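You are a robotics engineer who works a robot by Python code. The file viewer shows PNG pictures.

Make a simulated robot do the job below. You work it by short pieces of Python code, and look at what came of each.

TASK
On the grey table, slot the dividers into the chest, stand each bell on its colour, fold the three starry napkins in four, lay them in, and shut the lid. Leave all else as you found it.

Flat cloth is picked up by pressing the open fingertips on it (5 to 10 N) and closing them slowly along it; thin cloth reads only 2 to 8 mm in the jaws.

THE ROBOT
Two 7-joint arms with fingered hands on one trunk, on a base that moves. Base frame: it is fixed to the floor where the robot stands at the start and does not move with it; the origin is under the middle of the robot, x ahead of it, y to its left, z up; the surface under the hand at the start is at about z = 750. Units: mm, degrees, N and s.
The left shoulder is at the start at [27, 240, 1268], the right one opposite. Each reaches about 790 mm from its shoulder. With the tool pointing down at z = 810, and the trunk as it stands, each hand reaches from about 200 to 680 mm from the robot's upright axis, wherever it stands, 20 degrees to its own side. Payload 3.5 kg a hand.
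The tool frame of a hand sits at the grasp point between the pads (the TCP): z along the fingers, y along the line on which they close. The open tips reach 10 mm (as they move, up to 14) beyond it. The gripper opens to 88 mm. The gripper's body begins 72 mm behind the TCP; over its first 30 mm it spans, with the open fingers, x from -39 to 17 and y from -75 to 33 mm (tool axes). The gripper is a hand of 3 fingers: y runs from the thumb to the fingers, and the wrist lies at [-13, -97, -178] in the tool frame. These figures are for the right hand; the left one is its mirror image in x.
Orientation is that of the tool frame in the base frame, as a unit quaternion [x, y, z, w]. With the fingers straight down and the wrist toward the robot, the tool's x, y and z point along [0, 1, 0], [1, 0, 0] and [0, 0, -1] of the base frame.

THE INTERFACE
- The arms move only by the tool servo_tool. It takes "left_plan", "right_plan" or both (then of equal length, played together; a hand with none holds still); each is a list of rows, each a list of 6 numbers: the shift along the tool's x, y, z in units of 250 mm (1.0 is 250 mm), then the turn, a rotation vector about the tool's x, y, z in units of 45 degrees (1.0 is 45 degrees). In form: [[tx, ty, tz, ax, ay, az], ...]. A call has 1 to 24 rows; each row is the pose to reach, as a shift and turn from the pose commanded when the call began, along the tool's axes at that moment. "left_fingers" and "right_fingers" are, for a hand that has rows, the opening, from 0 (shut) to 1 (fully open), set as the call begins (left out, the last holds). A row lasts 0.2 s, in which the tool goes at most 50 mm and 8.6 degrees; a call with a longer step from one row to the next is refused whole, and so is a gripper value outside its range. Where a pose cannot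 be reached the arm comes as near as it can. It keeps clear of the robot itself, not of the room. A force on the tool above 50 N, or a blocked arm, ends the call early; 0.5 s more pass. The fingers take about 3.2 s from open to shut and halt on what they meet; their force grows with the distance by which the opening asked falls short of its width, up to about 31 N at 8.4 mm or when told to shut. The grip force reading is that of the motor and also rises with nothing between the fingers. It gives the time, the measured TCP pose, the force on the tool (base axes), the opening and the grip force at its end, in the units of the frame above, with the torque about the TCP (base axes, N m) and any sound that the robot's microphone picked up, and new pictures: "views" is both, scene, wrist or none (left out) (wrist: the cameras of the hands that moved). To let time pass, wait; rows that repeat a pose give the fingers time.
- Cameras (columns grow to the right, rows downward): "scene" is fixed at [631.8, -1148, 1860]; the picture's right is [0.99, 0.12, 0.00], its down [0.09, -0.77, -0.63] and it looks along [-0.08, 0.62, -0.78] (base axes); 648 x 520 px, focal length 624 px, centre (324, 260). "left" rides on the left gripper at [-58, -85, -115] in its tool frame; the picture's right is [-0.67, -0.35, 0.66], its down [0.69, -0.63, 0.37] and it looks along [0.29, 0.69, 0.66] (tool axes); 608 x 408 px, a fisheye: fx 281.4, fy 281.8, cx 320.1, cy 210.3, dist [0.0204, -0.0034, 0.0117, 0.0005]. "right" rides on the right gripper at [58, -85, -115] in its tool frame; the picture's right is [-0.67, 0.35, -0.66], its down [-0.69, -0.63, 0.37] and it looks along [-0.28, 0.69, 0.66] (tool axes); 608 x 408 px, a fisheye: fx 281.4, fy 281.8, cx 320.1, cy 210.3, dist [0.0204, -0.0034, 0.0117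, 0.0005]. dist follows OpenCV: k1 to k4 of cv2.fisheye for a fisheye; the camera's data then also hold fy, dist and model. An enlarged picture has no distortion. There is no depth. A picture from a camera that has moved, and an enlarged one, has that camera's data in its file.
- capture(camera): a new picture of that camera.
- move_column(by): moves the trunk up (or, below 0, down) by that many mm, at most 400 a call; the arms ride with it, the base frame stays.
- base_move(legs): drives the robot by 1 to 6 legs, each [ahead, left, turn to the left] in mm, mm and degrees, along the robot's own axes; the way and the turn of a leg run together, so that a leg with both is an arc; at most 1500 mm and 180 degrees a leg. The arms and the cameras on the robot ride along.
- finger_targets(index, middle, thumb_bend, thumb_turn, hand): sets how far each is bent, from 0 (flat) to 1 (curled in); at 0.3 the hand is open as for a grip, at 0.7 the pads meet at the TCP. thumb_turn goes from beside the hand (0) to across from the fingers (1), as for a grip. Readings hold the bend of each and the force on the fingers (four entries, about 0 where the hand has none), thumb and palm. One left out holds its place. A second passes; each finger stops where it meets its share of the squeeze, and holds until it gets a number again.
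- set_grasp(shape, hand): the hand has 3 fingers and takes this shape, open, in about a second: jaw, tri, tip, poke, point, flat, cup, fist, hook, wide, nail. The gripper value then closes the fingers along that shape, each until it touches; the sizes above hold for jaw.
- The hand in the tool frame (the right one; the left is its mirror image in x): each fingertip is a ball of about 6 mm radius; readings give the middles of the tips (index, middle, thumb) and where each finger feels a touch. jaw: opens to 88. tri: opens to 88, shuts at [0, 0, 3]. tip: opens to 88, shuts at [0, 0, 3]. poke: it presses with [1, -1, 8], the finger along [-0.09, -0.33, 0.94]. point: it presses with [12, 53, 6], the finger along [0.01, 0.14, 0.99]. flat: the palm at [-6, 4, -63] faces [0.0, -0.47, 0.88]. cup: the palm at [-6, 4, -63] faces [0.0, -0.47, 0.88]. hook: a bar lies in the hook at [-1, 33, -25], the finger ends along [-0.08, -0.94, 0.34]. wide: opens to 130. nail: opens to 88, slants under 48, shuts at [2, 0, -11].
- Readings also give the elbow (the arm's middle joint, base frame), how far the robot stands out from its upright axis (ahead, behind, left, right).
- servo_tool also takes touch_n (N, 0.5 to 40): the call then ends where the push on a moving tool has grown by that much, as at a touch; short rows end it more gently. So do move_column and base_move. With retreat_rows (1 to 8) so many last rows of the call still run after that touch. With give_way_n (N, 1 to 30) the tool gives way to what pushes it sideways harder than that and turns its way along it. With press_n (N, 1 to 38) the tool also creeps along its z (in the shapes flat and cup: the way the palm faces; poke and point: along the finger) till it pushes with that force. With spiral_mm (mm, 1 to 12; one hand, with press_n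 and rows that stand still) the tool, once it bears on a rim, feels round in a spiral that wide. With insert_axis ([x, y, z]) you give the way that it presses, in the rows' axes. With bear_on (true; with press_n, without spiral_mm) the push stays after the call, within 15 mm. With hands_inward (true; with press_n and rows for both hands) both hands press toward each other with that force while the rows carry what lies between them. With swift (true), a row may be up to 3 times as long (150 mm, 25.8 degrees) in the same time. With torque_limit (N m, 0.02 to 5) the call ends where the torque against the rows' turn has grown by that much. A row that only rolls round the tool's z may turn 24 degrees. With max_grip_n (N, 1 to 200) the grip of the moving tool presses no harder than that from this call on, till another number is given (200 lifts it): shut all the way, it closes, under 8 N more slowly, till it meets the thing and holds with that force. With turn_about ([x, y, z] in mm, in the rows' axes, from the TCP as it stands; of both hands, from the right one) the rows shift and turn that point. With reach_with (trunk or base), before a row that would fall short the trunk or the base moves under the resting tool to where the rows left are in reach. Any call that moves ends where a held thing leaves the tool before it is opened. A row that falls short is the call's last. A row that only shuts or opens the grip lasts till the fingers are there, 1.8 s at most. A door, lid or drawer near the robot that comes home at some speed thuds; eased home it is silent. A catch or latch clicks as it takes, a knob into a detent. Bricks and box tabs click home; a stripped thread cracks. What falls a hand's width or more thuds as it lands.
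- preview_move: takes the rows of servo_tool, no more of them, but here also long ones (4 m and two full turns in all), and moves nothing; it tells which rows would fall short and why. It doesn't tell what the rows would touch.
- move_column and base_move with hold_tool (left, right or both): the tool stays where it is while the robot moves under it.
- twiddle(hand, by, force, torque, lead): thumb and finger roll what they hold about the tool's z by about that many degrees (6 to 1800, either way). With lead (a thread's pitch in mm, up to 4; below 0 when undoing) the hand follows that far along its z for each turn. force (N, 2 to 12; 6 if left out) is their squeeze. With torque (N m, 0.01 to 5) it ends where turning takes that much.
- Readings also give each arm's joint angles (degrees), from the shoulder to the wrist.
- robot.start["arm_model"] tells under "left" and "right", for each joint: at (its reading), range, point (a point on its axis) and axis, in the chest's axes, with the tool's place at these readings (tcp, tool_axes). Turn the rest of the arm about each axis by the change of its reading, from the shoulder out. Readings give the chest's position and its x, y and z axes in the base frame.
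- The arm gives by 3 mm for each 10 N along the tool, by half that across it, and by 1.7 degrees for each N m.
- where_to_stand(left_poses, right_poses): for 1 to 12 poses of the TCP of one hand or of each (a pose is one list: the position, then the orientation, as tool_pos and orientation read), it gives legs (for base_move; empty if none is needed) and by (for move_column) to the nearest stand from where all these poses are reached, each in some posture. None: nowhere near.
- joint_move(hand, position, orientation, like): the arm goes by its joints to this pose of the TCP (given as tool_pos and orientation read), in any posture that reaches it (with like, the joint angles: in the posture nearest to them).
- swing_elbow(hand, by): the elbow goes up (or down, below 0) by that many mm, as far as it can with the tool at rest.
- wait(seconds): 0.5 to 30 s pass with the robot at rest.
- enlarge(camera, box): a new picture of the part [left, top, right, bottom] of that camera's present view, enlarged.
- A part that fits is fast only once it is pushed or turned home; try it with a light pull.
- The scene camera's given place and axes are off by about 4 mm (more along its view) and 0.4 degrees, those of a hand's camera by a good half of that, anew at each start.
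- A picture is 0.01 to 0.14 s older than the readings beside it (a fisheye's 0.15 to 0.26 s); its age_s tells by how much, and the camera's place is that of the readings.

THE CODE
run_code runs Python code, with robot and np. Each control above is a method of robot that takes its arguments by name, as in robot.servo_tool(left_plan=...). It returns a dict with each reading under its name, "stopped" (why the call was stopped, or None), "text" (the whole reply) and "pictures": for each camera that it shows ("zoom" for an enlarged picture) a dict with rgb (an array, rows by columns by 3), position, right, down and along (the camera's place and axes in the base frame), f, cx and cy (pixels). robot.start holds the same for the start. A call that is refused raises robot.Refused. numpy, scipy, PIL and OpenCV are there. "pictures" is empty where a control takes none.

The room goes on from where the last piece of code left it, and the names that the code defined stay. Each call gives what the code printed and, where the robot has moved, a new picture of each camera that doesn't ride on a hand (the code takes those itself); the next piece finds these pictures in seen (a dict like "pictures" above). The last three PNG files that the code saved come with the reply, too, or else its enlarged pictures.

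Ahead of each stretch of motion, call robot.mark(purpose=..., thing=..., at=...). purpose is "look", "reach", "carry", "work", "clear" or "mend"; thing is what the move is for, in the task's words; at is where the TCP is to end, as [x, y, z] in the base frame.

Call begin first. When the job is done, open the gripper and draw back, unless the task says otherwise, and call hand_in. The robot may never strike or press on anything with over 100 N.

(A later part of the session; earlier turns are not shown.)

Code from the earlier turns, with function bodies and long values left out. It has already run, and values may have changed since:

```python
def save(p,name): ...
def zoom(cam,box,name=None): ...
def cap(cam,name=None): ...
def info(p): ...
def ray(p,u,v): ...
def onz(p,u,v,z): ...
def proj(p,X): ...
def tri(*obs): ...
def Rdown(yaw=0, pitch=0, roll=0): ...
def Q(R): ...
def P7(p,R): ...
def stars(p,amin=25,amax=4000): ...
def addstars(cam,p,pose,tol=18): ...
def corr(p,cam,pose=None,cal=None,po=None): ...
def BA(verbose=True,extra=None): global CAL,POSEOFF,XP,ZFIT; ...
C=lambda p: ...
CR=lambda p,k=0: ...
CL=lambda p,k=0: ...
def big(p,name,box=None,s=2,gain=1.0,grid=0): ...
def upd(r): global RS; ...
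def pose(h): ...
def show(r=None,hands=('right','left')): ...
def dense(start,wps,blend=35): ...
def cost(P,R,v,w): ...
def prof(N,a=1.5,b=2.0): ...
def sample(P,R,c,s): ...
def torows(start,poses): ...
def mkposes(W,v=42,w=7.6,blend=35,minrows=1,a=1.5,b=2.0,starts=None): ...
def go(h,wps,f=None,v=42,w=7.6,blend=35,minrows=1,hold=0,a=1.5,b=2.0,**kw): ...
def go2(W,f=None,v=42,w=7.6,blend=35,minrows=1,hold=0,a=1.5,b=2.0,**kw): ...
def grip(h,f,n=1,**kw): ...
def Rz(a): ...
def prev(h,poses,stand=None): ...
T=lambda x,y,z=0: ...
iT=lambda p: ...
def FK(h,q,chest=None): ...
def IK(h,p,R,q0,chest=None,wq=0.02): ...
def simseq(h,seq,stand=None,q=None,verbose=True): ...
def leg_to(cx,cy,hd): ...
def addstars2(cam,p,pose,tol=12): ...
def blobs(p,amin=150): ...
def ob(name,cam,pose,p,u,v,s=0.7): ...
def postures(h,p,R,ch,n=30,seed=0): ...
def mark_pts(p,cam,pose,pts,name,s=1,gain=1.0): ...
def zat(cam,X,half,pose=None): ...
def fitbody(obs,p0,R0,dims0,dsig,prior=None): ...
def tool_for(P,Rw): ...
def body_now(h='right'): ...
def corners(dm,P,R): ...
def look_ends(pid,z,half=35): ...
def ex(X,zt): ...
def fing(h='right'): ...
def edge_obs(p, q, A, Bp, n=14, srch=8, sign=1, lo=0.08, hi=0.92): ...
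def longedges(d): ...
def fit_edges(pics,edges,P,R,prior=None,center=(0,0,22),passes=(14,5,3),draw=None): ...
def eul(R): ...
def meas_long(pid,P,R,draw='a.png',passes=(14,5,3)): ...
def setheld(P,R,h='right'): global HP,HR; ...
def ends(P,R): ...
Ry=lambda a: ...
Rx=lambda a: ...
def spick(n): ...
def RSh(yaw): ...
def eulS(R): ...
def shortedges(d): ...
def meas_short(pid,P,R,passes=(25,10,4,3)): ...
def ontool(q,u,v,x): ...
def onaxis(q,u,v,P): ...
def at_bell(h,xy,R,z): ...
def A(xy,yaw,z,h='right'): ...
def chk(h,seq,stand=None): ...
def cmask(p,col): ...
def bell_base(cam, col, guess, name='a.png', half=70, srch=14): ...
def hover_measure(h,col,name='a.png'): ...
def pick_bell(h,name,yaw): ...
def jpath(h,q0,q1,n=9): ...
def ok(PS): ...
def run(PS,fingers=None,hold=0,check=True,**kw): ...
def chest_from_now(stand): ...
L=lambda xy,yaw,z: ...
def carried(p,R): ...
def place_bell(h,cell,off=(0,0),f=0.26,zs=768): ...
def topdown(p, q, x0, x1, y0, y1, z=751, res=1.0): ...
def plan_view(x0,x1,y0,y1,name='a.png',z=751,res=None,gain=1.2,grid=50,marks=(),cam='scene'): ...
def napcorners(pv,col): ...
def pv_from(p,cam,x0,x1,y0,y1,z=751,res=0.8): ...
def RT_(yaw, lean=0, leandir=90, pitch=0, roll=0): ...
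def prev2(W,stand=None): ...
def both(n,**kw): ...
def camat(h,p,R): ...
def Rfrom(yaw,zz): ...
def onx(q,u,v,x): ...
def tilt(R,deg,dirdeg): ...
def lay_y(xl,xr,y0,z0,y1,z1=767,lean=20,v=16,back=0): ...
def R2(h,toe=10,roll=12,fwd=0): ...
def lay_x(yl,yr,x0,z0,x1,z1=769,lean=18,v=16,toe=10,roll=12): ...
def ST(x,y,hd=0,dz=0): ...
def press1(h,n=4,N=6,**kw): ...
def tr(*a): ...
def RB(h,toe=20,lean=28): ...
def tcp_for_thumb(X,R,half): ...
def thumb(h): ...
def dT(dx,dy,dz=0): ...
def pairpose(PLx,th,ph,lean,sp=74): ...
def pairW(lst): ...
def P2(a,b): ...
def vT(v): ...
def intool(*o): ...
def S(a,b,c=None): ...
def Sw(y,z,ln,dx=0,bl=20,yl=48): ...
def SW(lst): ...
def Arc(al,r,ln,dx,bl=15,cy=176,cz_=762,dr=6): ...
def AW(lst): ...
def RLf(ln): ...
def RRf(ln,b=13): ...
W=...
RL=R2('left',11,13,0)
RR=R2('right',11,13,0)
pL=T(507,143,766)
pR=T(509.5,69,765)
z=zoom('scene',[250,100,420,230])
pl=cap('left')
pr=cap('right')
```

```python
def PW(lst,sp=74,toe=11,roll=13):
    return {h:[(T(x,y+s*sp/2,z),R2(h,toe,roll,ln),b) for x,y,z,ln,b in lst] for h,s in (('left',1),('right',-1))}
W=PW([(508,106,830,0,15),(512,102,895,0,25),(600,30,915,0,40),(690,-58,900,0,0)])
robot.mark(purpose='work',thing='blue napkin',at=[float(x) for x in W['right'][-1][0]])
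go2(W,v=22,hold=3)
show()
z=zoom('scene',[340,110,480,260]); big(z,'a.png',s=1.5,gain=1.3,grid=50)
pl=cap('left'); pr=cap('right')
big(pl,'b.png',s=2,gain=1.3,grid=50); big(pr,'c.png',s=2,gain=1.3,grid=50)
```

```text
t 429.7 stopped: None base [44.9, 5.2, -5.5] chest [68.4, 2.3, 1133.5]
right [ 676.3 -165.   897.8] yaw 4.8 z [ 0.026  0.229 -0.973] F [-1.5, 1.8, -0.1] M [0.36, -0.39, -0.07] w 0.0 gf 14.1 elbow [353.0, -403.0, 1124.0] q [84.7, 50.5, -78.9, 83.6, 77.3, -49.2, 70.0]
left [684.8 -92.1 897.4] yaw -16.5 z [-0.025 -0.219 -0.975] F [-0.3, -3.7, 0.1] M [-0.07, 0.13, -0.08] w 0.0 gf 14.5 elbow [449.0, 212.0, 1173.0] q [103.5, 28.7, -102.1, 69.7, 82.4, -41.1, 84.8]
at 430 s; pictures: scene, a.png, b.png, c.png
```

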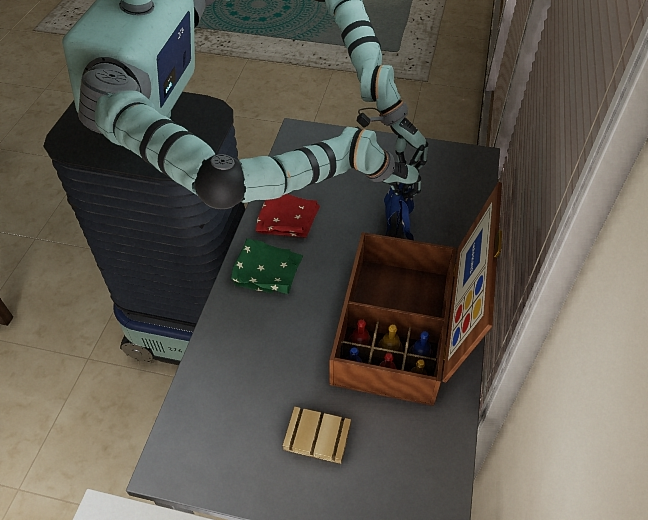

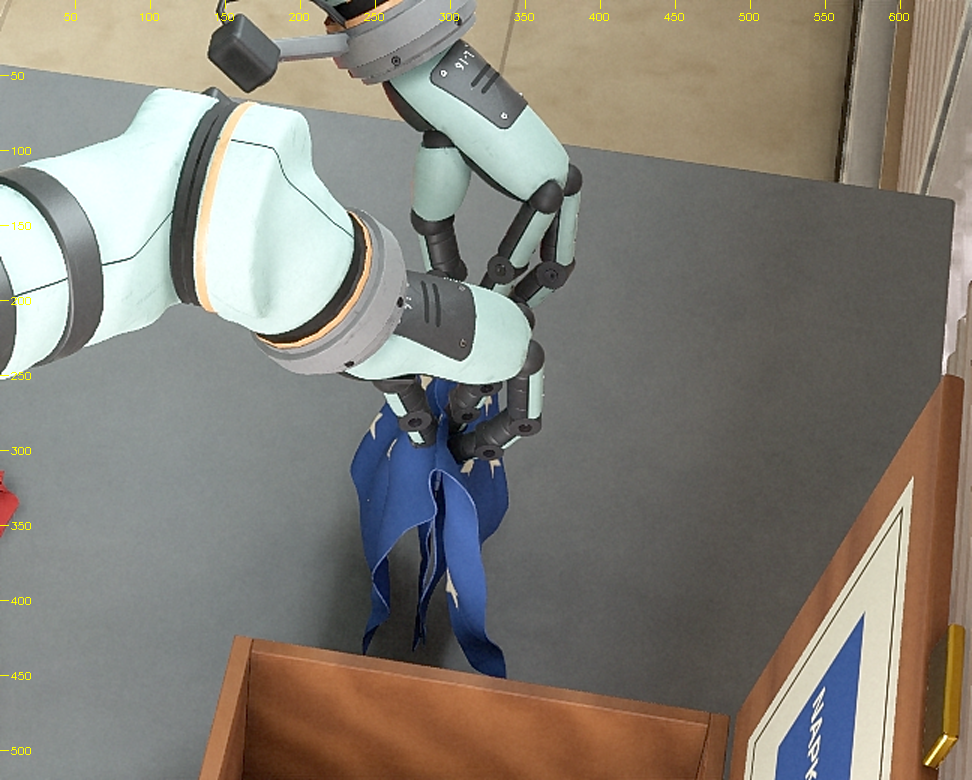

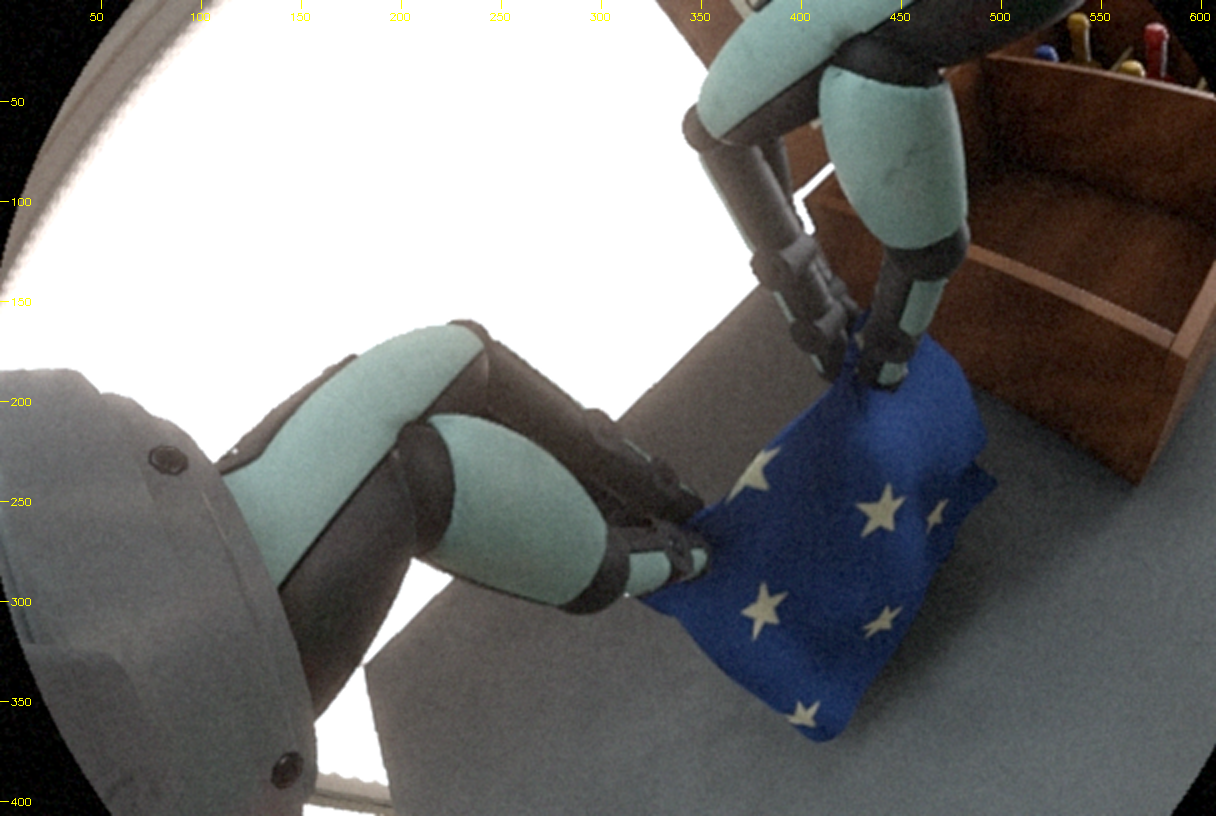

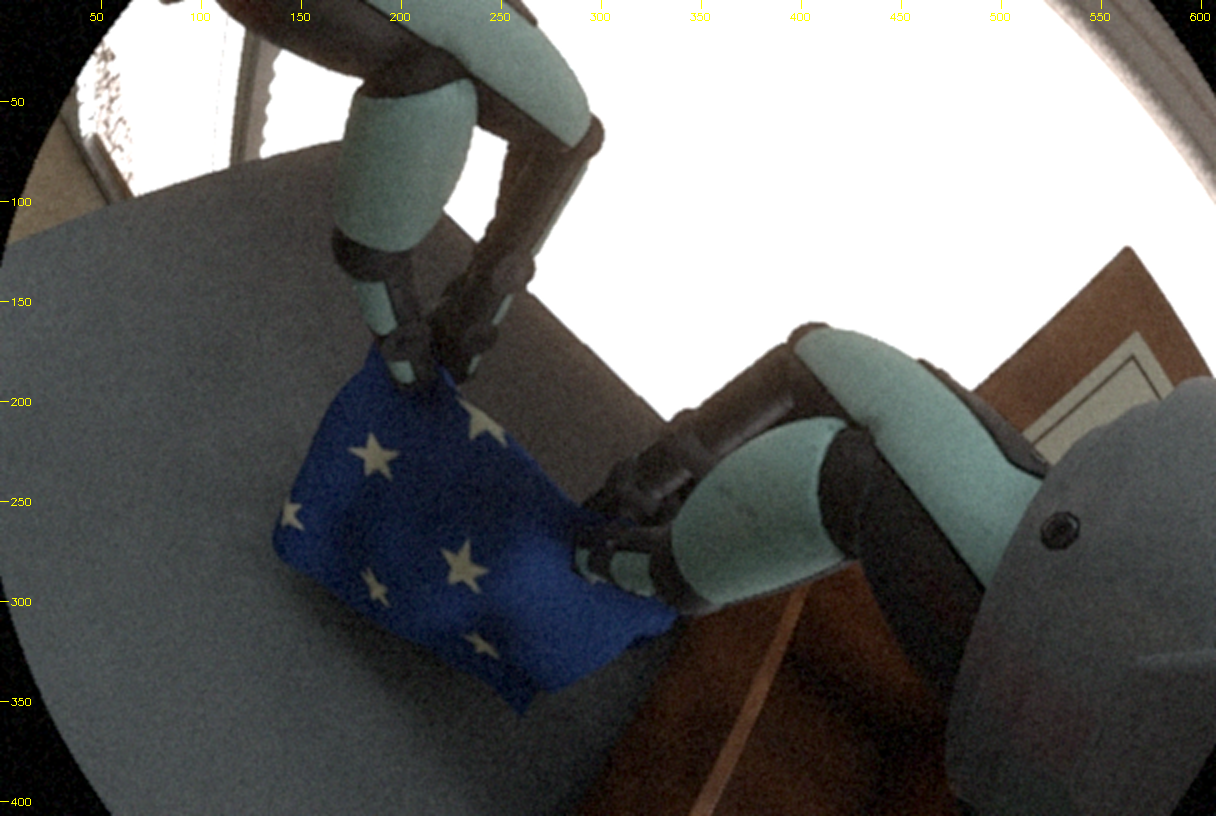

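```python
cz=corr(z,'scene'); cr=corr(pr,'right'); cl=corr(pl,'left'); f=1/1.5
print('near right corner',tr((cl,498,240),(cr,262,357)),S((364,652),(262,357)))
print('near left corner',tr((cl,414,370),(cr,140,278)))
print('stars',tr((cl,402,357),(cr,145,257)),tr((cl,441,311),(cr,187,294)),tr((cl,468,258),(cr,240,322)),tr((cl,381,305),(cr,187,227)),tr((cl,440,256),(cr,231,283)),tr((cl,376,235),(cr,241,211)))
for uv in [(417,650),(503,676),(364,652)]:
    o,d=ray(cz,uv[0]*f,uv[1]*f); print(uv,[iT(onz(cz,uv[0]*f,uv[1]*f,zz)).round() for zz in (770,780,790)])
print(iT(pose('left')[0]),iT(pose('right')[0]))
```

```text
near right corner (array([ 665., -127.,  794.]), [0.3, 0.3]) (array([ 667., -128.,  787.]), [0.4, 0.4])
near left corner (array([650.,   1., 744.]), [0.3, 0.3])
stars (array([650.,  -7., 809.]), [0.6, 0.6]) (array([655., -51., 812.]), [0.6, 0.6]) (array([668., -93., 814.]), [0.3, 0.3]) (array([671., -25., 859.]), [0.3, 0.3]) (array([666., -71., 861.]), [0.5, 0.5]) (array([680., -50., 902.]), [0.8, 0.8])
(417, 650) [array([ 689., -107.,  770.]), array([ 690., -116.,  780.]), array([ 690., -125.,  790.])]
(503, 676) [array([ 729., -114.,  770.]), array([ 729., -123.,  780.]), array([ 729., -132.,  790.])]
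(364, 652) [array([ 666., -113.,  770.]), array([ 667., -122.,  780.]), array([ 668., -131.,  790.])]
[690.582 -23.028 897.4  ] [689.428 -96.413 897.8  ]
at 430 s; pictures: none, as the robot has not moved
```

```python
W=PW([(702,-58,882,12,10),(694,-58,868,20,10),(665,-58,861,21,15),(635,-58,850,21,0)])
robot.mark(purpose='work',thing='blue napkin',at=[float(x) for x in W['right'][-1][0]])
go2(W,v=17,hold=1)
z=zoom('scene',[320,110,460,260]); big(z,'a.png',s=1.5,gain=1.3,grid=50)
pl=cap('left'); pr=cap('right')
big(pl,'b.png',box=[250,100,550,400],s=3,gain=1.4,grid=50); big(pr,'c.png',box=[90,100,390,400],s=3,gain=1.6,grid=50)
show()
```

```text
t 431.8 stopped: None base [44.9, 5.2, -5.5] chest [67.6, 2.5, 1133.4]
right [ 622.5 -157.7  850.4] yaw 5.7 z [ 0.368  0.192 -0.91 ] F [0.9, 4.5, -1.1] M [0.38, -0.06, -0.08] w 0.0 gf 13.9 elbow [301.0, -439.0, 1036.0] q [61.7, 52.7, -68.8, 105.2, 23.6, -54.3, 99.0]
left [629.9 -84.5 849.2] yaw -17.3 z [ 0.323 -0.262 -0.909] F [-1.0, -5.1, -0.2] M [0.23, -0.08, 0.32] w 0.0 gf 14.1 elbow [447.0, 256.0, 1100.0] q [88.1, 32.7, -96.5, 93.7, 27.9, -63.7, 128.4]
at 432 s; pictures: scene, a.png, b.png, c.png
```

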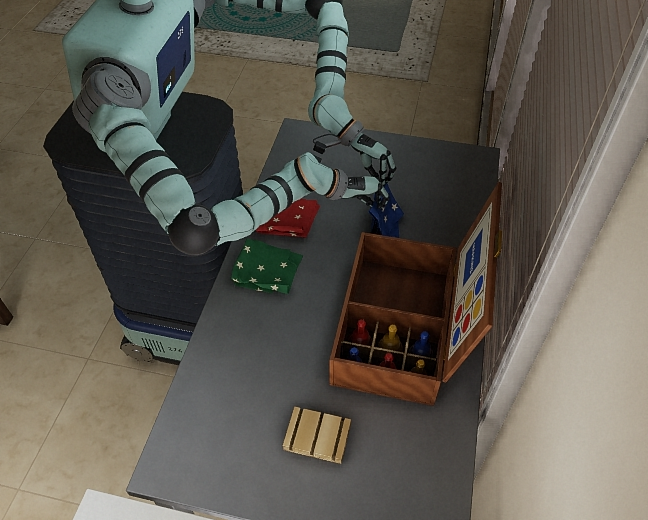

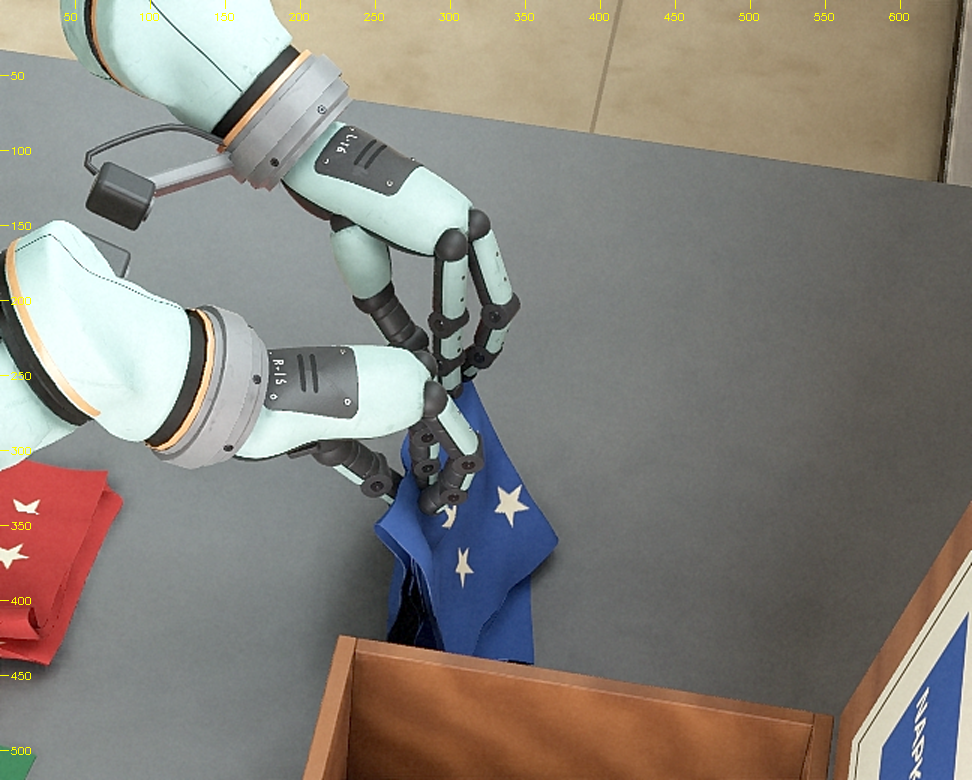

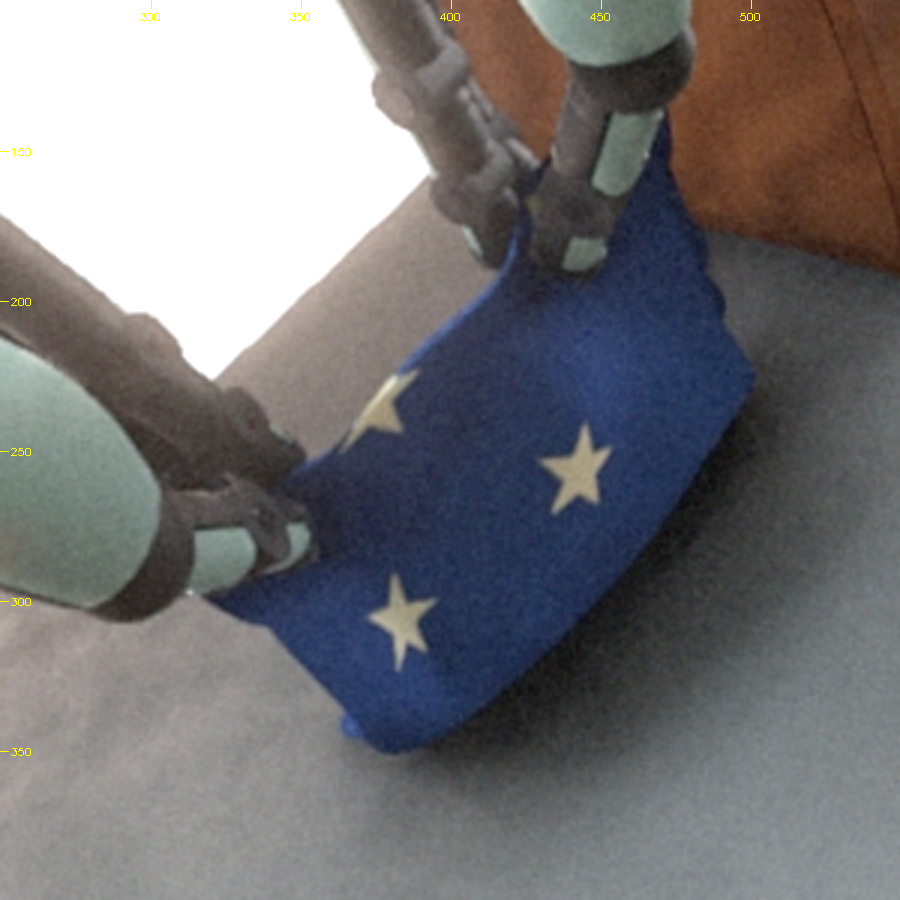

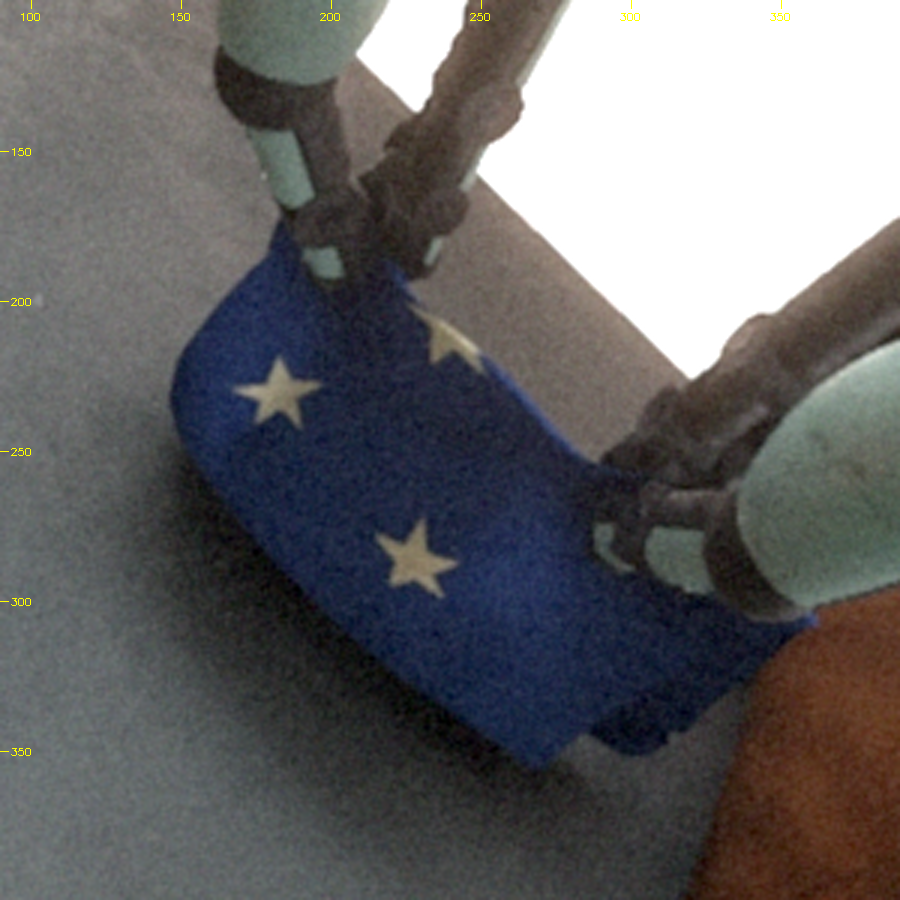

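```python
cz=corr(z,'scene'); cr=corr(pr,'right'); cl=corr(pl,'left'); f=1/1.5
print(tr((cl,501,225),(cr,269,356)), tr((cl,491,201),(cr,300,351)))
print(tr((cl,384,307),(cr,183,231)),tr((cl,442,257),(cr,228,286)))
zr=zoom('right',[200,280,380,400]); big(zr,'c.png',s=1.5,gain=1.6,grid=50)
zl=zoom('left',[430,130,540,270]); big(zl,'b.png',s=1.5,gain=1.6,grid=50)
```

```text
(array([ 628., -121.,  778.]), [0.9, 0.9]) (array([ 660., -143.,  769.]), [1.0, 1.0])
(array([628., -24., 806.]), [0.5, 0.5]) (array([622., -69., 808.]), [0.7, 0.7])
at 432 s; pictures: c.png, b.png
```

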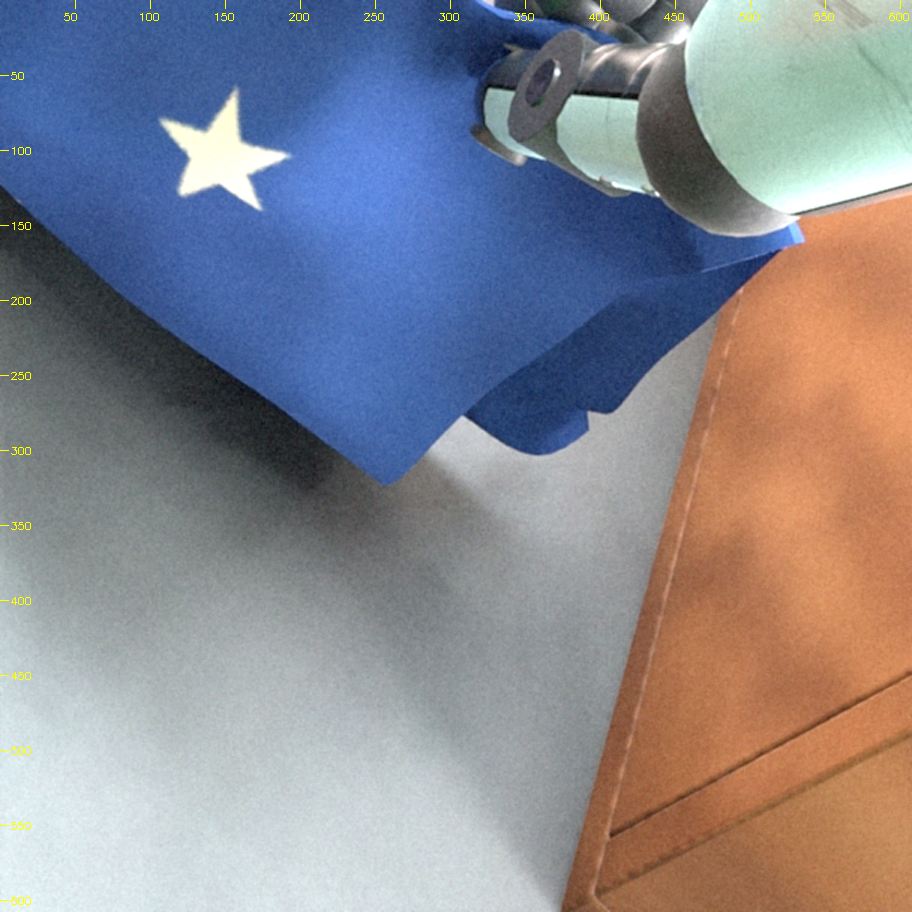

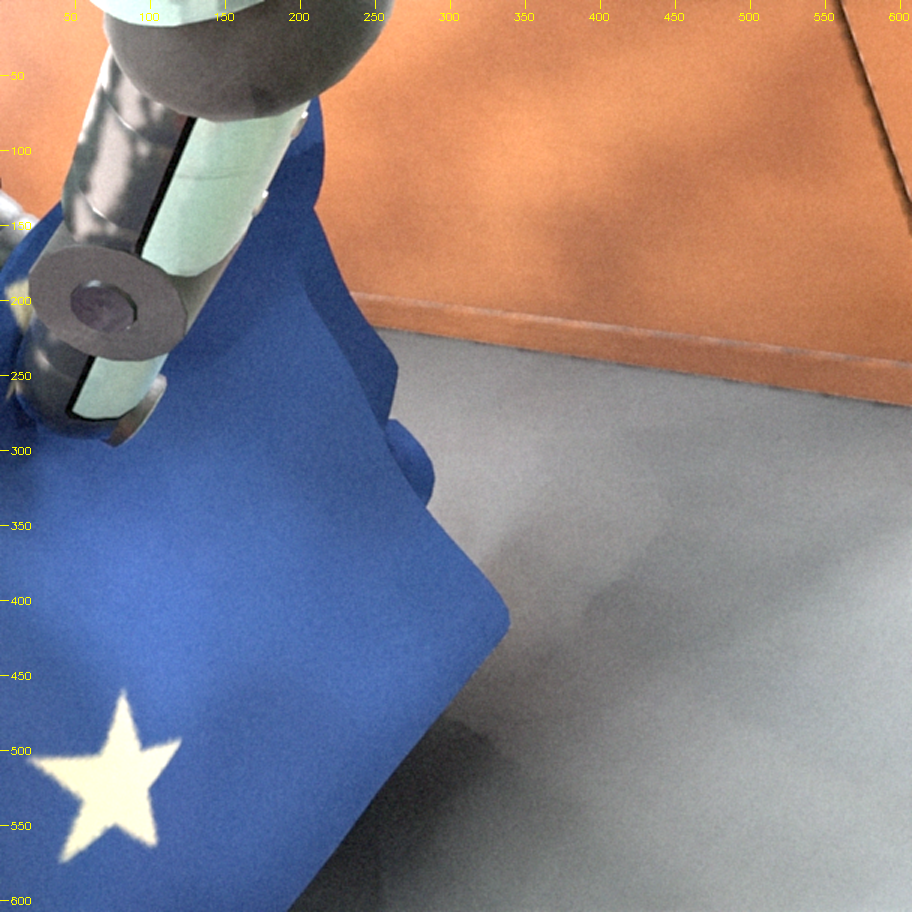

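```python
W=PW([(602,-58,833,22,15),(570,-58,806,23,15),(543,-58,777,24,0)],sp=72)
robot.mark(purpose='work',thing='blue napkin',at=[float(x) for x in W['right'][-1][0]])
go2(W,v=17,hold=1)
plan_view(480,780,-200,100,'a.png',gain=1.4)
pl=cap('left'); pr=cap('right')
big(pl,'b.png',box=[250,100,550,400],s=3,gain=1.4,grid=50); big(pr,'c.png',box=[120,100,420,400],s=3,gain=1.6,grid=50)
show()
```

```text
t 434.2 stopped: None base [44.9, 5.2, -5.5] chest [66.8, 2.7, 1133.9]
right [ 530.7 -148.4  775.7] yaw 6.0 z [ 0.417  0.183 -0.89 ] F [0.3, 2.5, -1.6] M [0.37, -0.33, 0.11] w 0.0 gf 14.0 elbow [241.1, -447.0, 969.0] q [43.5, 50.7, -69.3, 114.3, 0.3, -61.5, 108.9]
left [537.8 -75.6 776. ] yaw -17.5 z [ 0.375 -0.261 -0.89 ] F [-1.1, -5.2, 0.4] M [0.2, -0.05, 0.48] w 0.0 gf 13.9 elbow [426.0, 261.0, 1027.0] q [75.0, 28.9, -99.9, 102.6, 16.0, -83.2, 140.9]
at 434 s; pictures: scene, a.png, b.png, c.png
```

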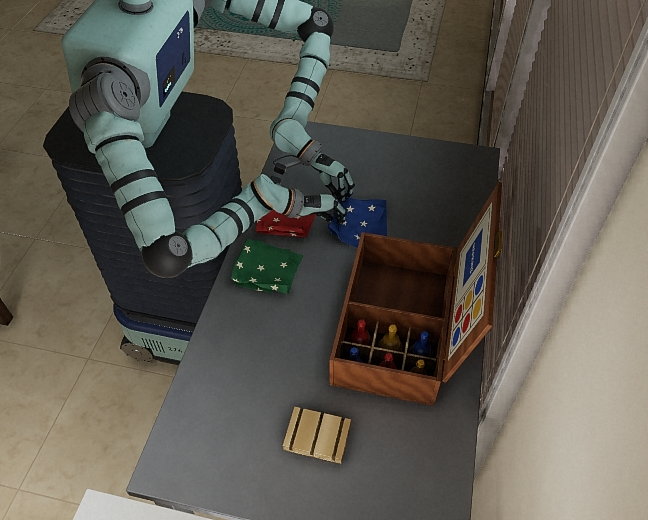

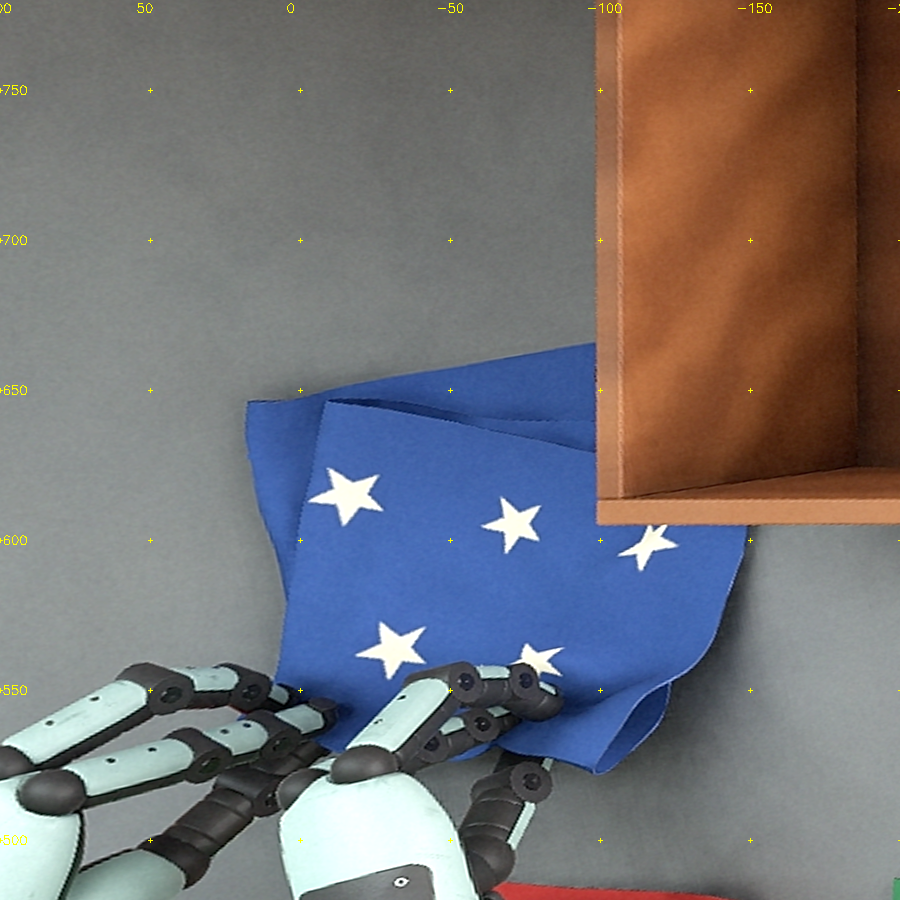

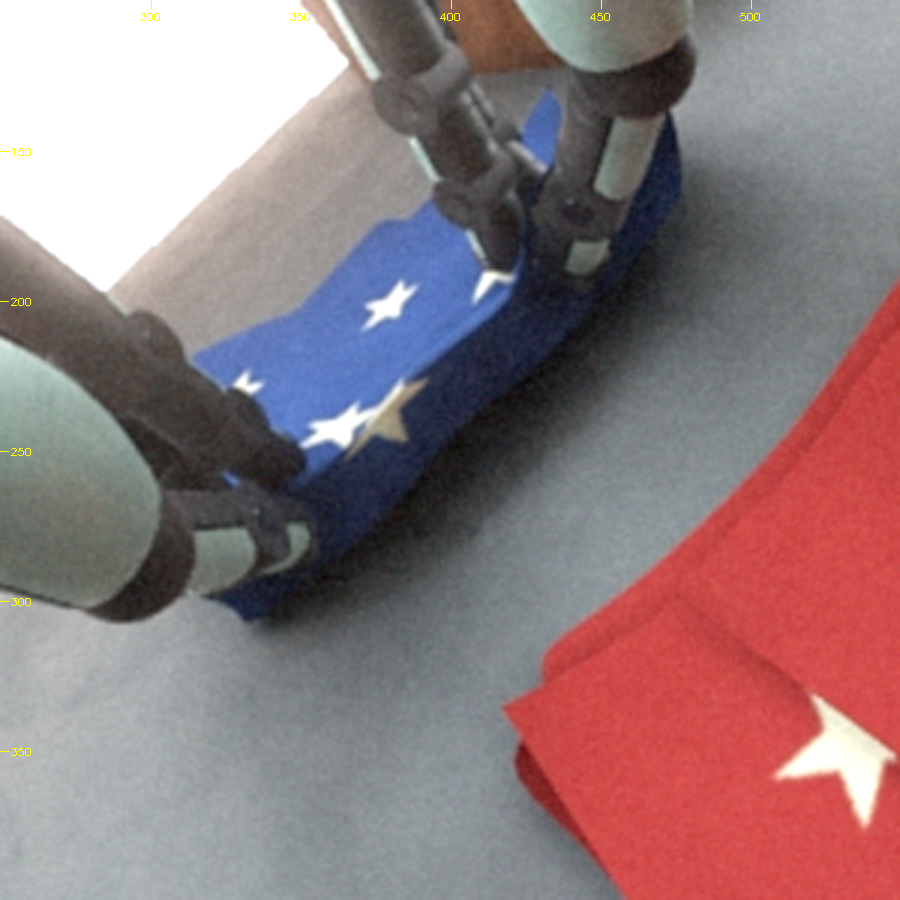

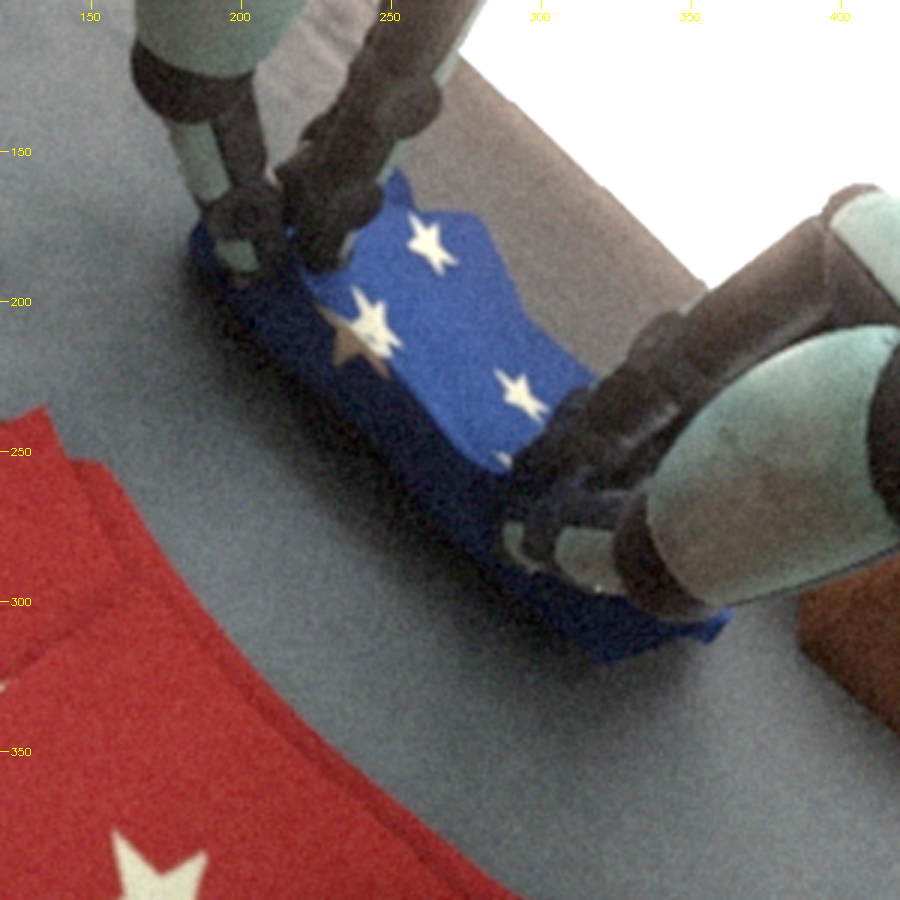

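```python
W=PW([(575,-56,835,18,20),(620,-40,895,8,30),(560,60,910,6,40),(505,100,895,6,0)],sp=72)
robot.mark(purpose='mend',thing='blue napkin',at=[float(x) for x in W['right'][-1][0]])
go2(W,v=24,hold=3)
z=zoom('scene',[270,100,400,230]); big(z,'a.png',s=1.7,gain=1.4,grid=50)
pl=cap('left'); pr=cap('right')
big(pl,'b.png',box=[250,100,550,400],s=3,gain=1.4,grid=50); big(pr,'c.png',box=[90,100,390,400],s=3,gain=1.6,grid=50)
show()
```

```text
t 438.0 stopped: None base [44.9, 5.2, -5.5] chest [67.1, 4.1, 1134.1]
right [508.2  13.7 894.3] yaw 5.3 z [ 0.131  0.205 -0.97 ] F [-1.9, 0.6, -1.6] M [0.47, -0.53, 0.0] w 0.0 gf 13.4 elbow [373.0, -331.0, 1049.0] q [75.8, 32.0, -72.7, 116.9, 55.6, -97.1, 122.5]
left [516.5  85.7 895.4] yaw -16.6 z [ 0.078 -0.238 -0.968] F [0.0, -3.7, 0.4] M [0.22, -0.18, 0.16] w 0.0 gf 14.2 elbow [379.0, 423.0, 1178.0] q [91.1, 70.5, -99.2, 133.4, 40.9, -60.3, 121.7]
at 438 s; pictures: scene, a.png, b.png, c.png
```

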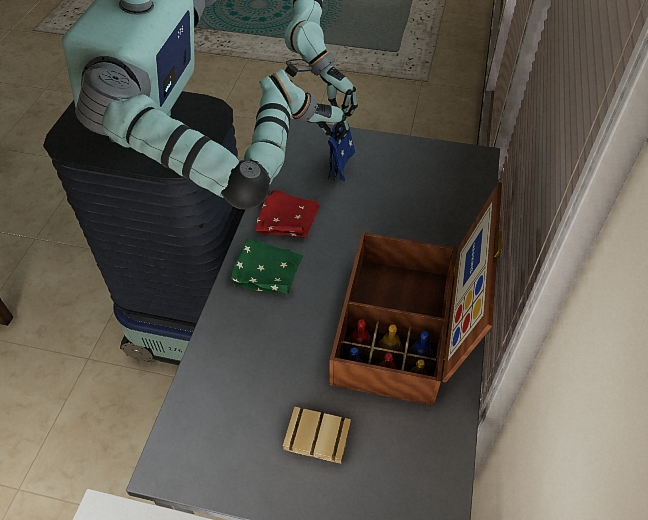

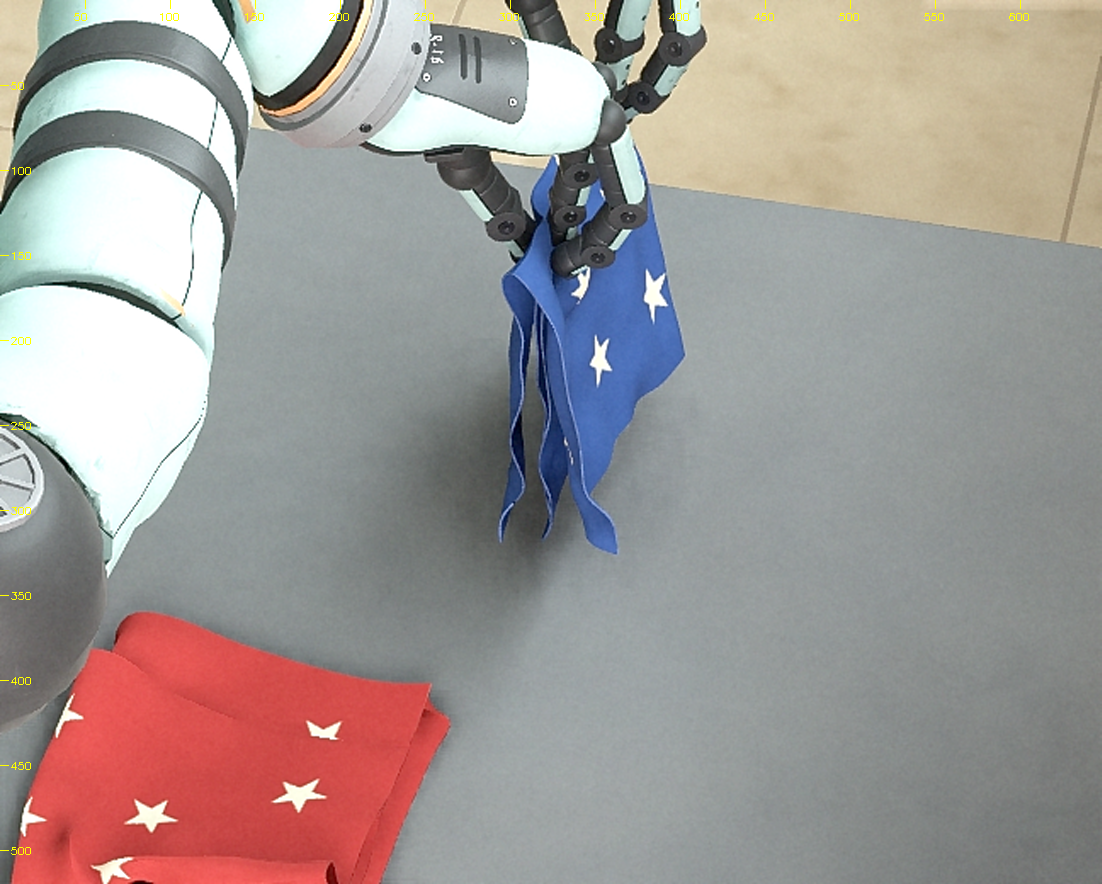

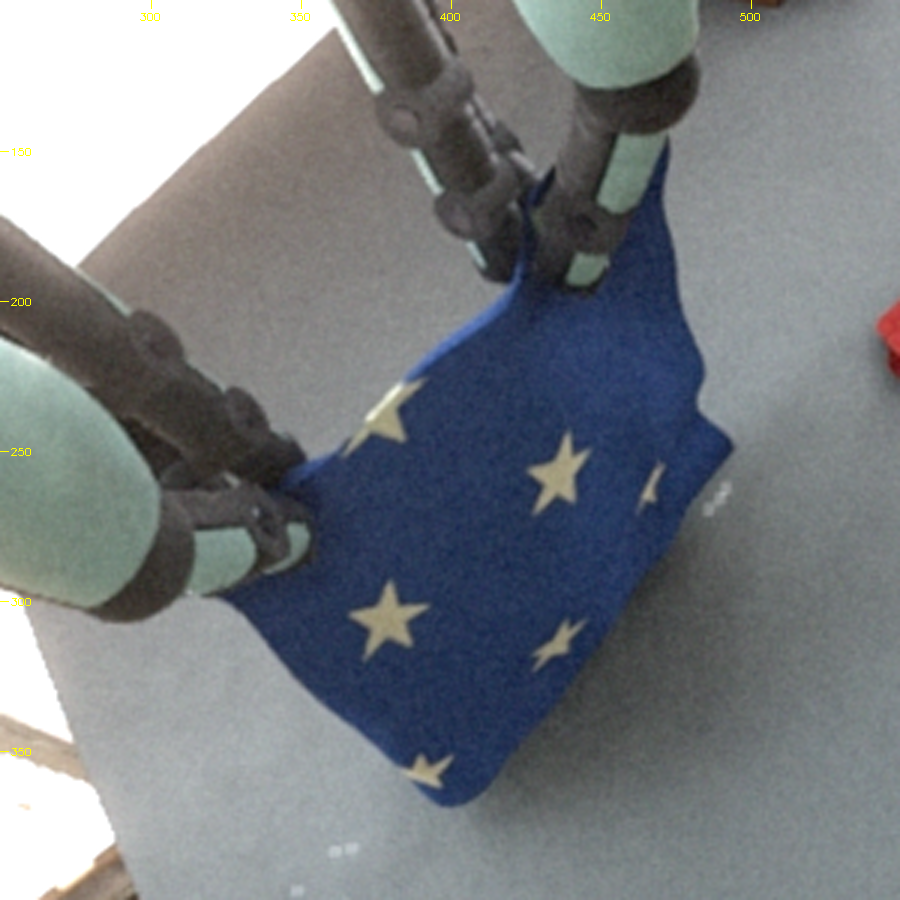

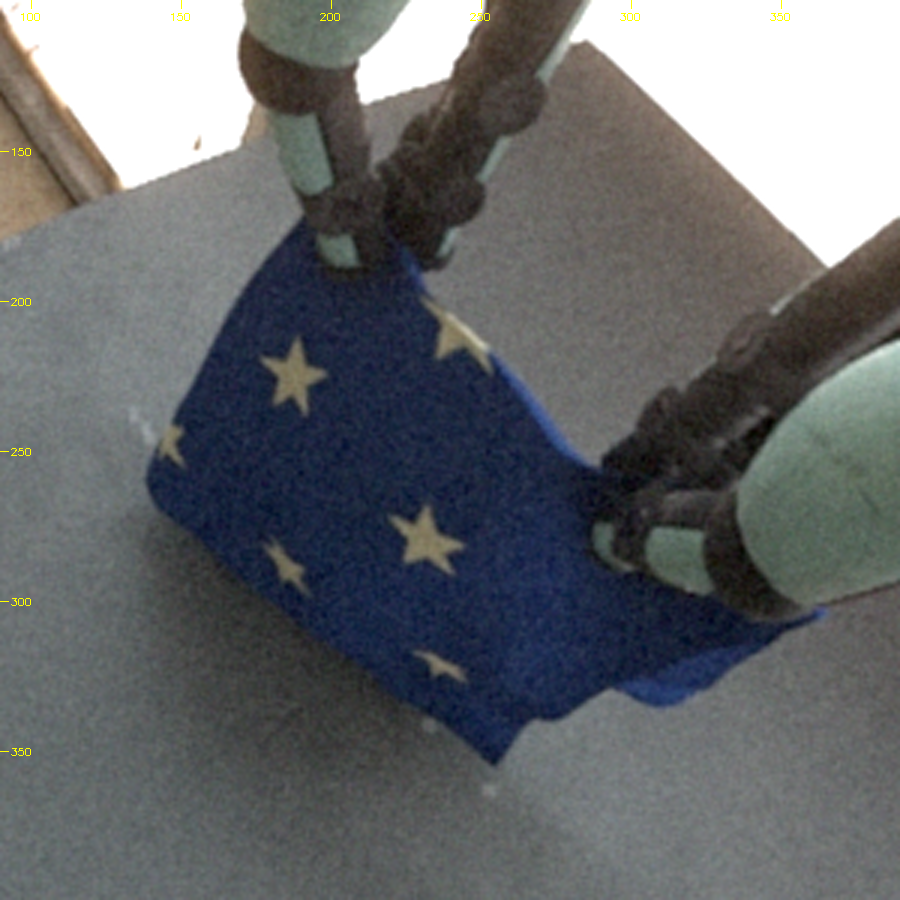

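```python
cz=corr(z,'scene'); cr=corr(pr,'right'); cl=corr(pl,'left'); f=1/1.7
print('near right corner',tr((cl,494,248),(cr,255,354)),S((501,542),(255,354)))
print('near stars row1',tr((cl,392,357),(cr,146,247)),tr((cl,436,314),(cr,186,289)),tr((cl,467,263),(cr,237,322)))
print('row2',tr((cl,380,307),(cr,188,225)),tr((cl,436,258),(cr,232,280)),'mid',tr((cl,378,239),(cr,242,211)))
print(iT(pose('left')[0]),iT(pose('right')[0]))
zr=zoom('right',[120,200,380,400]); big(zr,'c.png',s=1.5,gain=1.6,grid=50)
zs=zoom('scene',[315,125,365,190]); big(zs,'a.png',s=1.7,gain=1.4,grid=50)
zl=zoom('left',[310,130,520,390]); big(zl,'b.png',s=1.5,gain=1.5,grid=50)
for nm,uv in [('farL corner',(685,355)),('far star a',(655,294)),('far star b',(600,360)),('far star c',(568,450)),('far star d',(583,287)),('far corner',(617,553)),('inner',(545,539))]:
    print(nm,[iT(onz(cz,uv[0]*f,uv[1]*f,zz)).round() for zz in (770,790,810,850)])
```

```text
near right corner (array([492.,  37., 783.]), [0.5, 0.5]) (array([494.,  35., 775.]), [1.5, 1.5])
near stars row1 (array([481., 158., 802.]), [0.8, 0.8]) (array([483., 112., 802.]), [0.5, 0.5]) (array([494.,  67., 803.]), [0.3, 0.3])
row2 (array([492., 136., 852.]), [0.2, 0.2]) (array([488.,  91., 853.]), [0.7, 0.7]) mid (array([495., 111., 897.]), [0.4, 0.4])
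[505.315 137.016 895.4  ] [504.27   64.547 894.3  ]
farL corner [array([538., 155., 770.]), array([542., 132., 790.]), array([546., 110., 810.]), array([553.,  65., 850.])]
far star a [array([520., 188., 770.]), array([524., 164., 790.]), array([528., 141., 810.]), array([536.,  95., 850.])]
far star b [array([507., 145., 770.]), array([511., 123., 790.]), array([515., 100., 810.]), array([524.,  56., 850.])]
far star c [array([505.,  93., 770.]), array([510.,  71., 790.]), array([514.,  50., 810.]), array([523.,   7., 850.])]
far star d [array([492., 186., 770.]), array([496., 162., 790.]), array([501., 139., 810.]), array([510.,  93., 850.])]
far corner [array([535.,  42., 770.]), array([539.,  22., 790.]), array([542.,   1., 810.]), array([550., -40., 850.])]
inner [array([507.,  44., 770.]), array([512.,  23., 790.]), array([516.,   3., 810.]), array([525., -38., 850.])]
at 438 s; pictures: c.png, a.png, b.png
```

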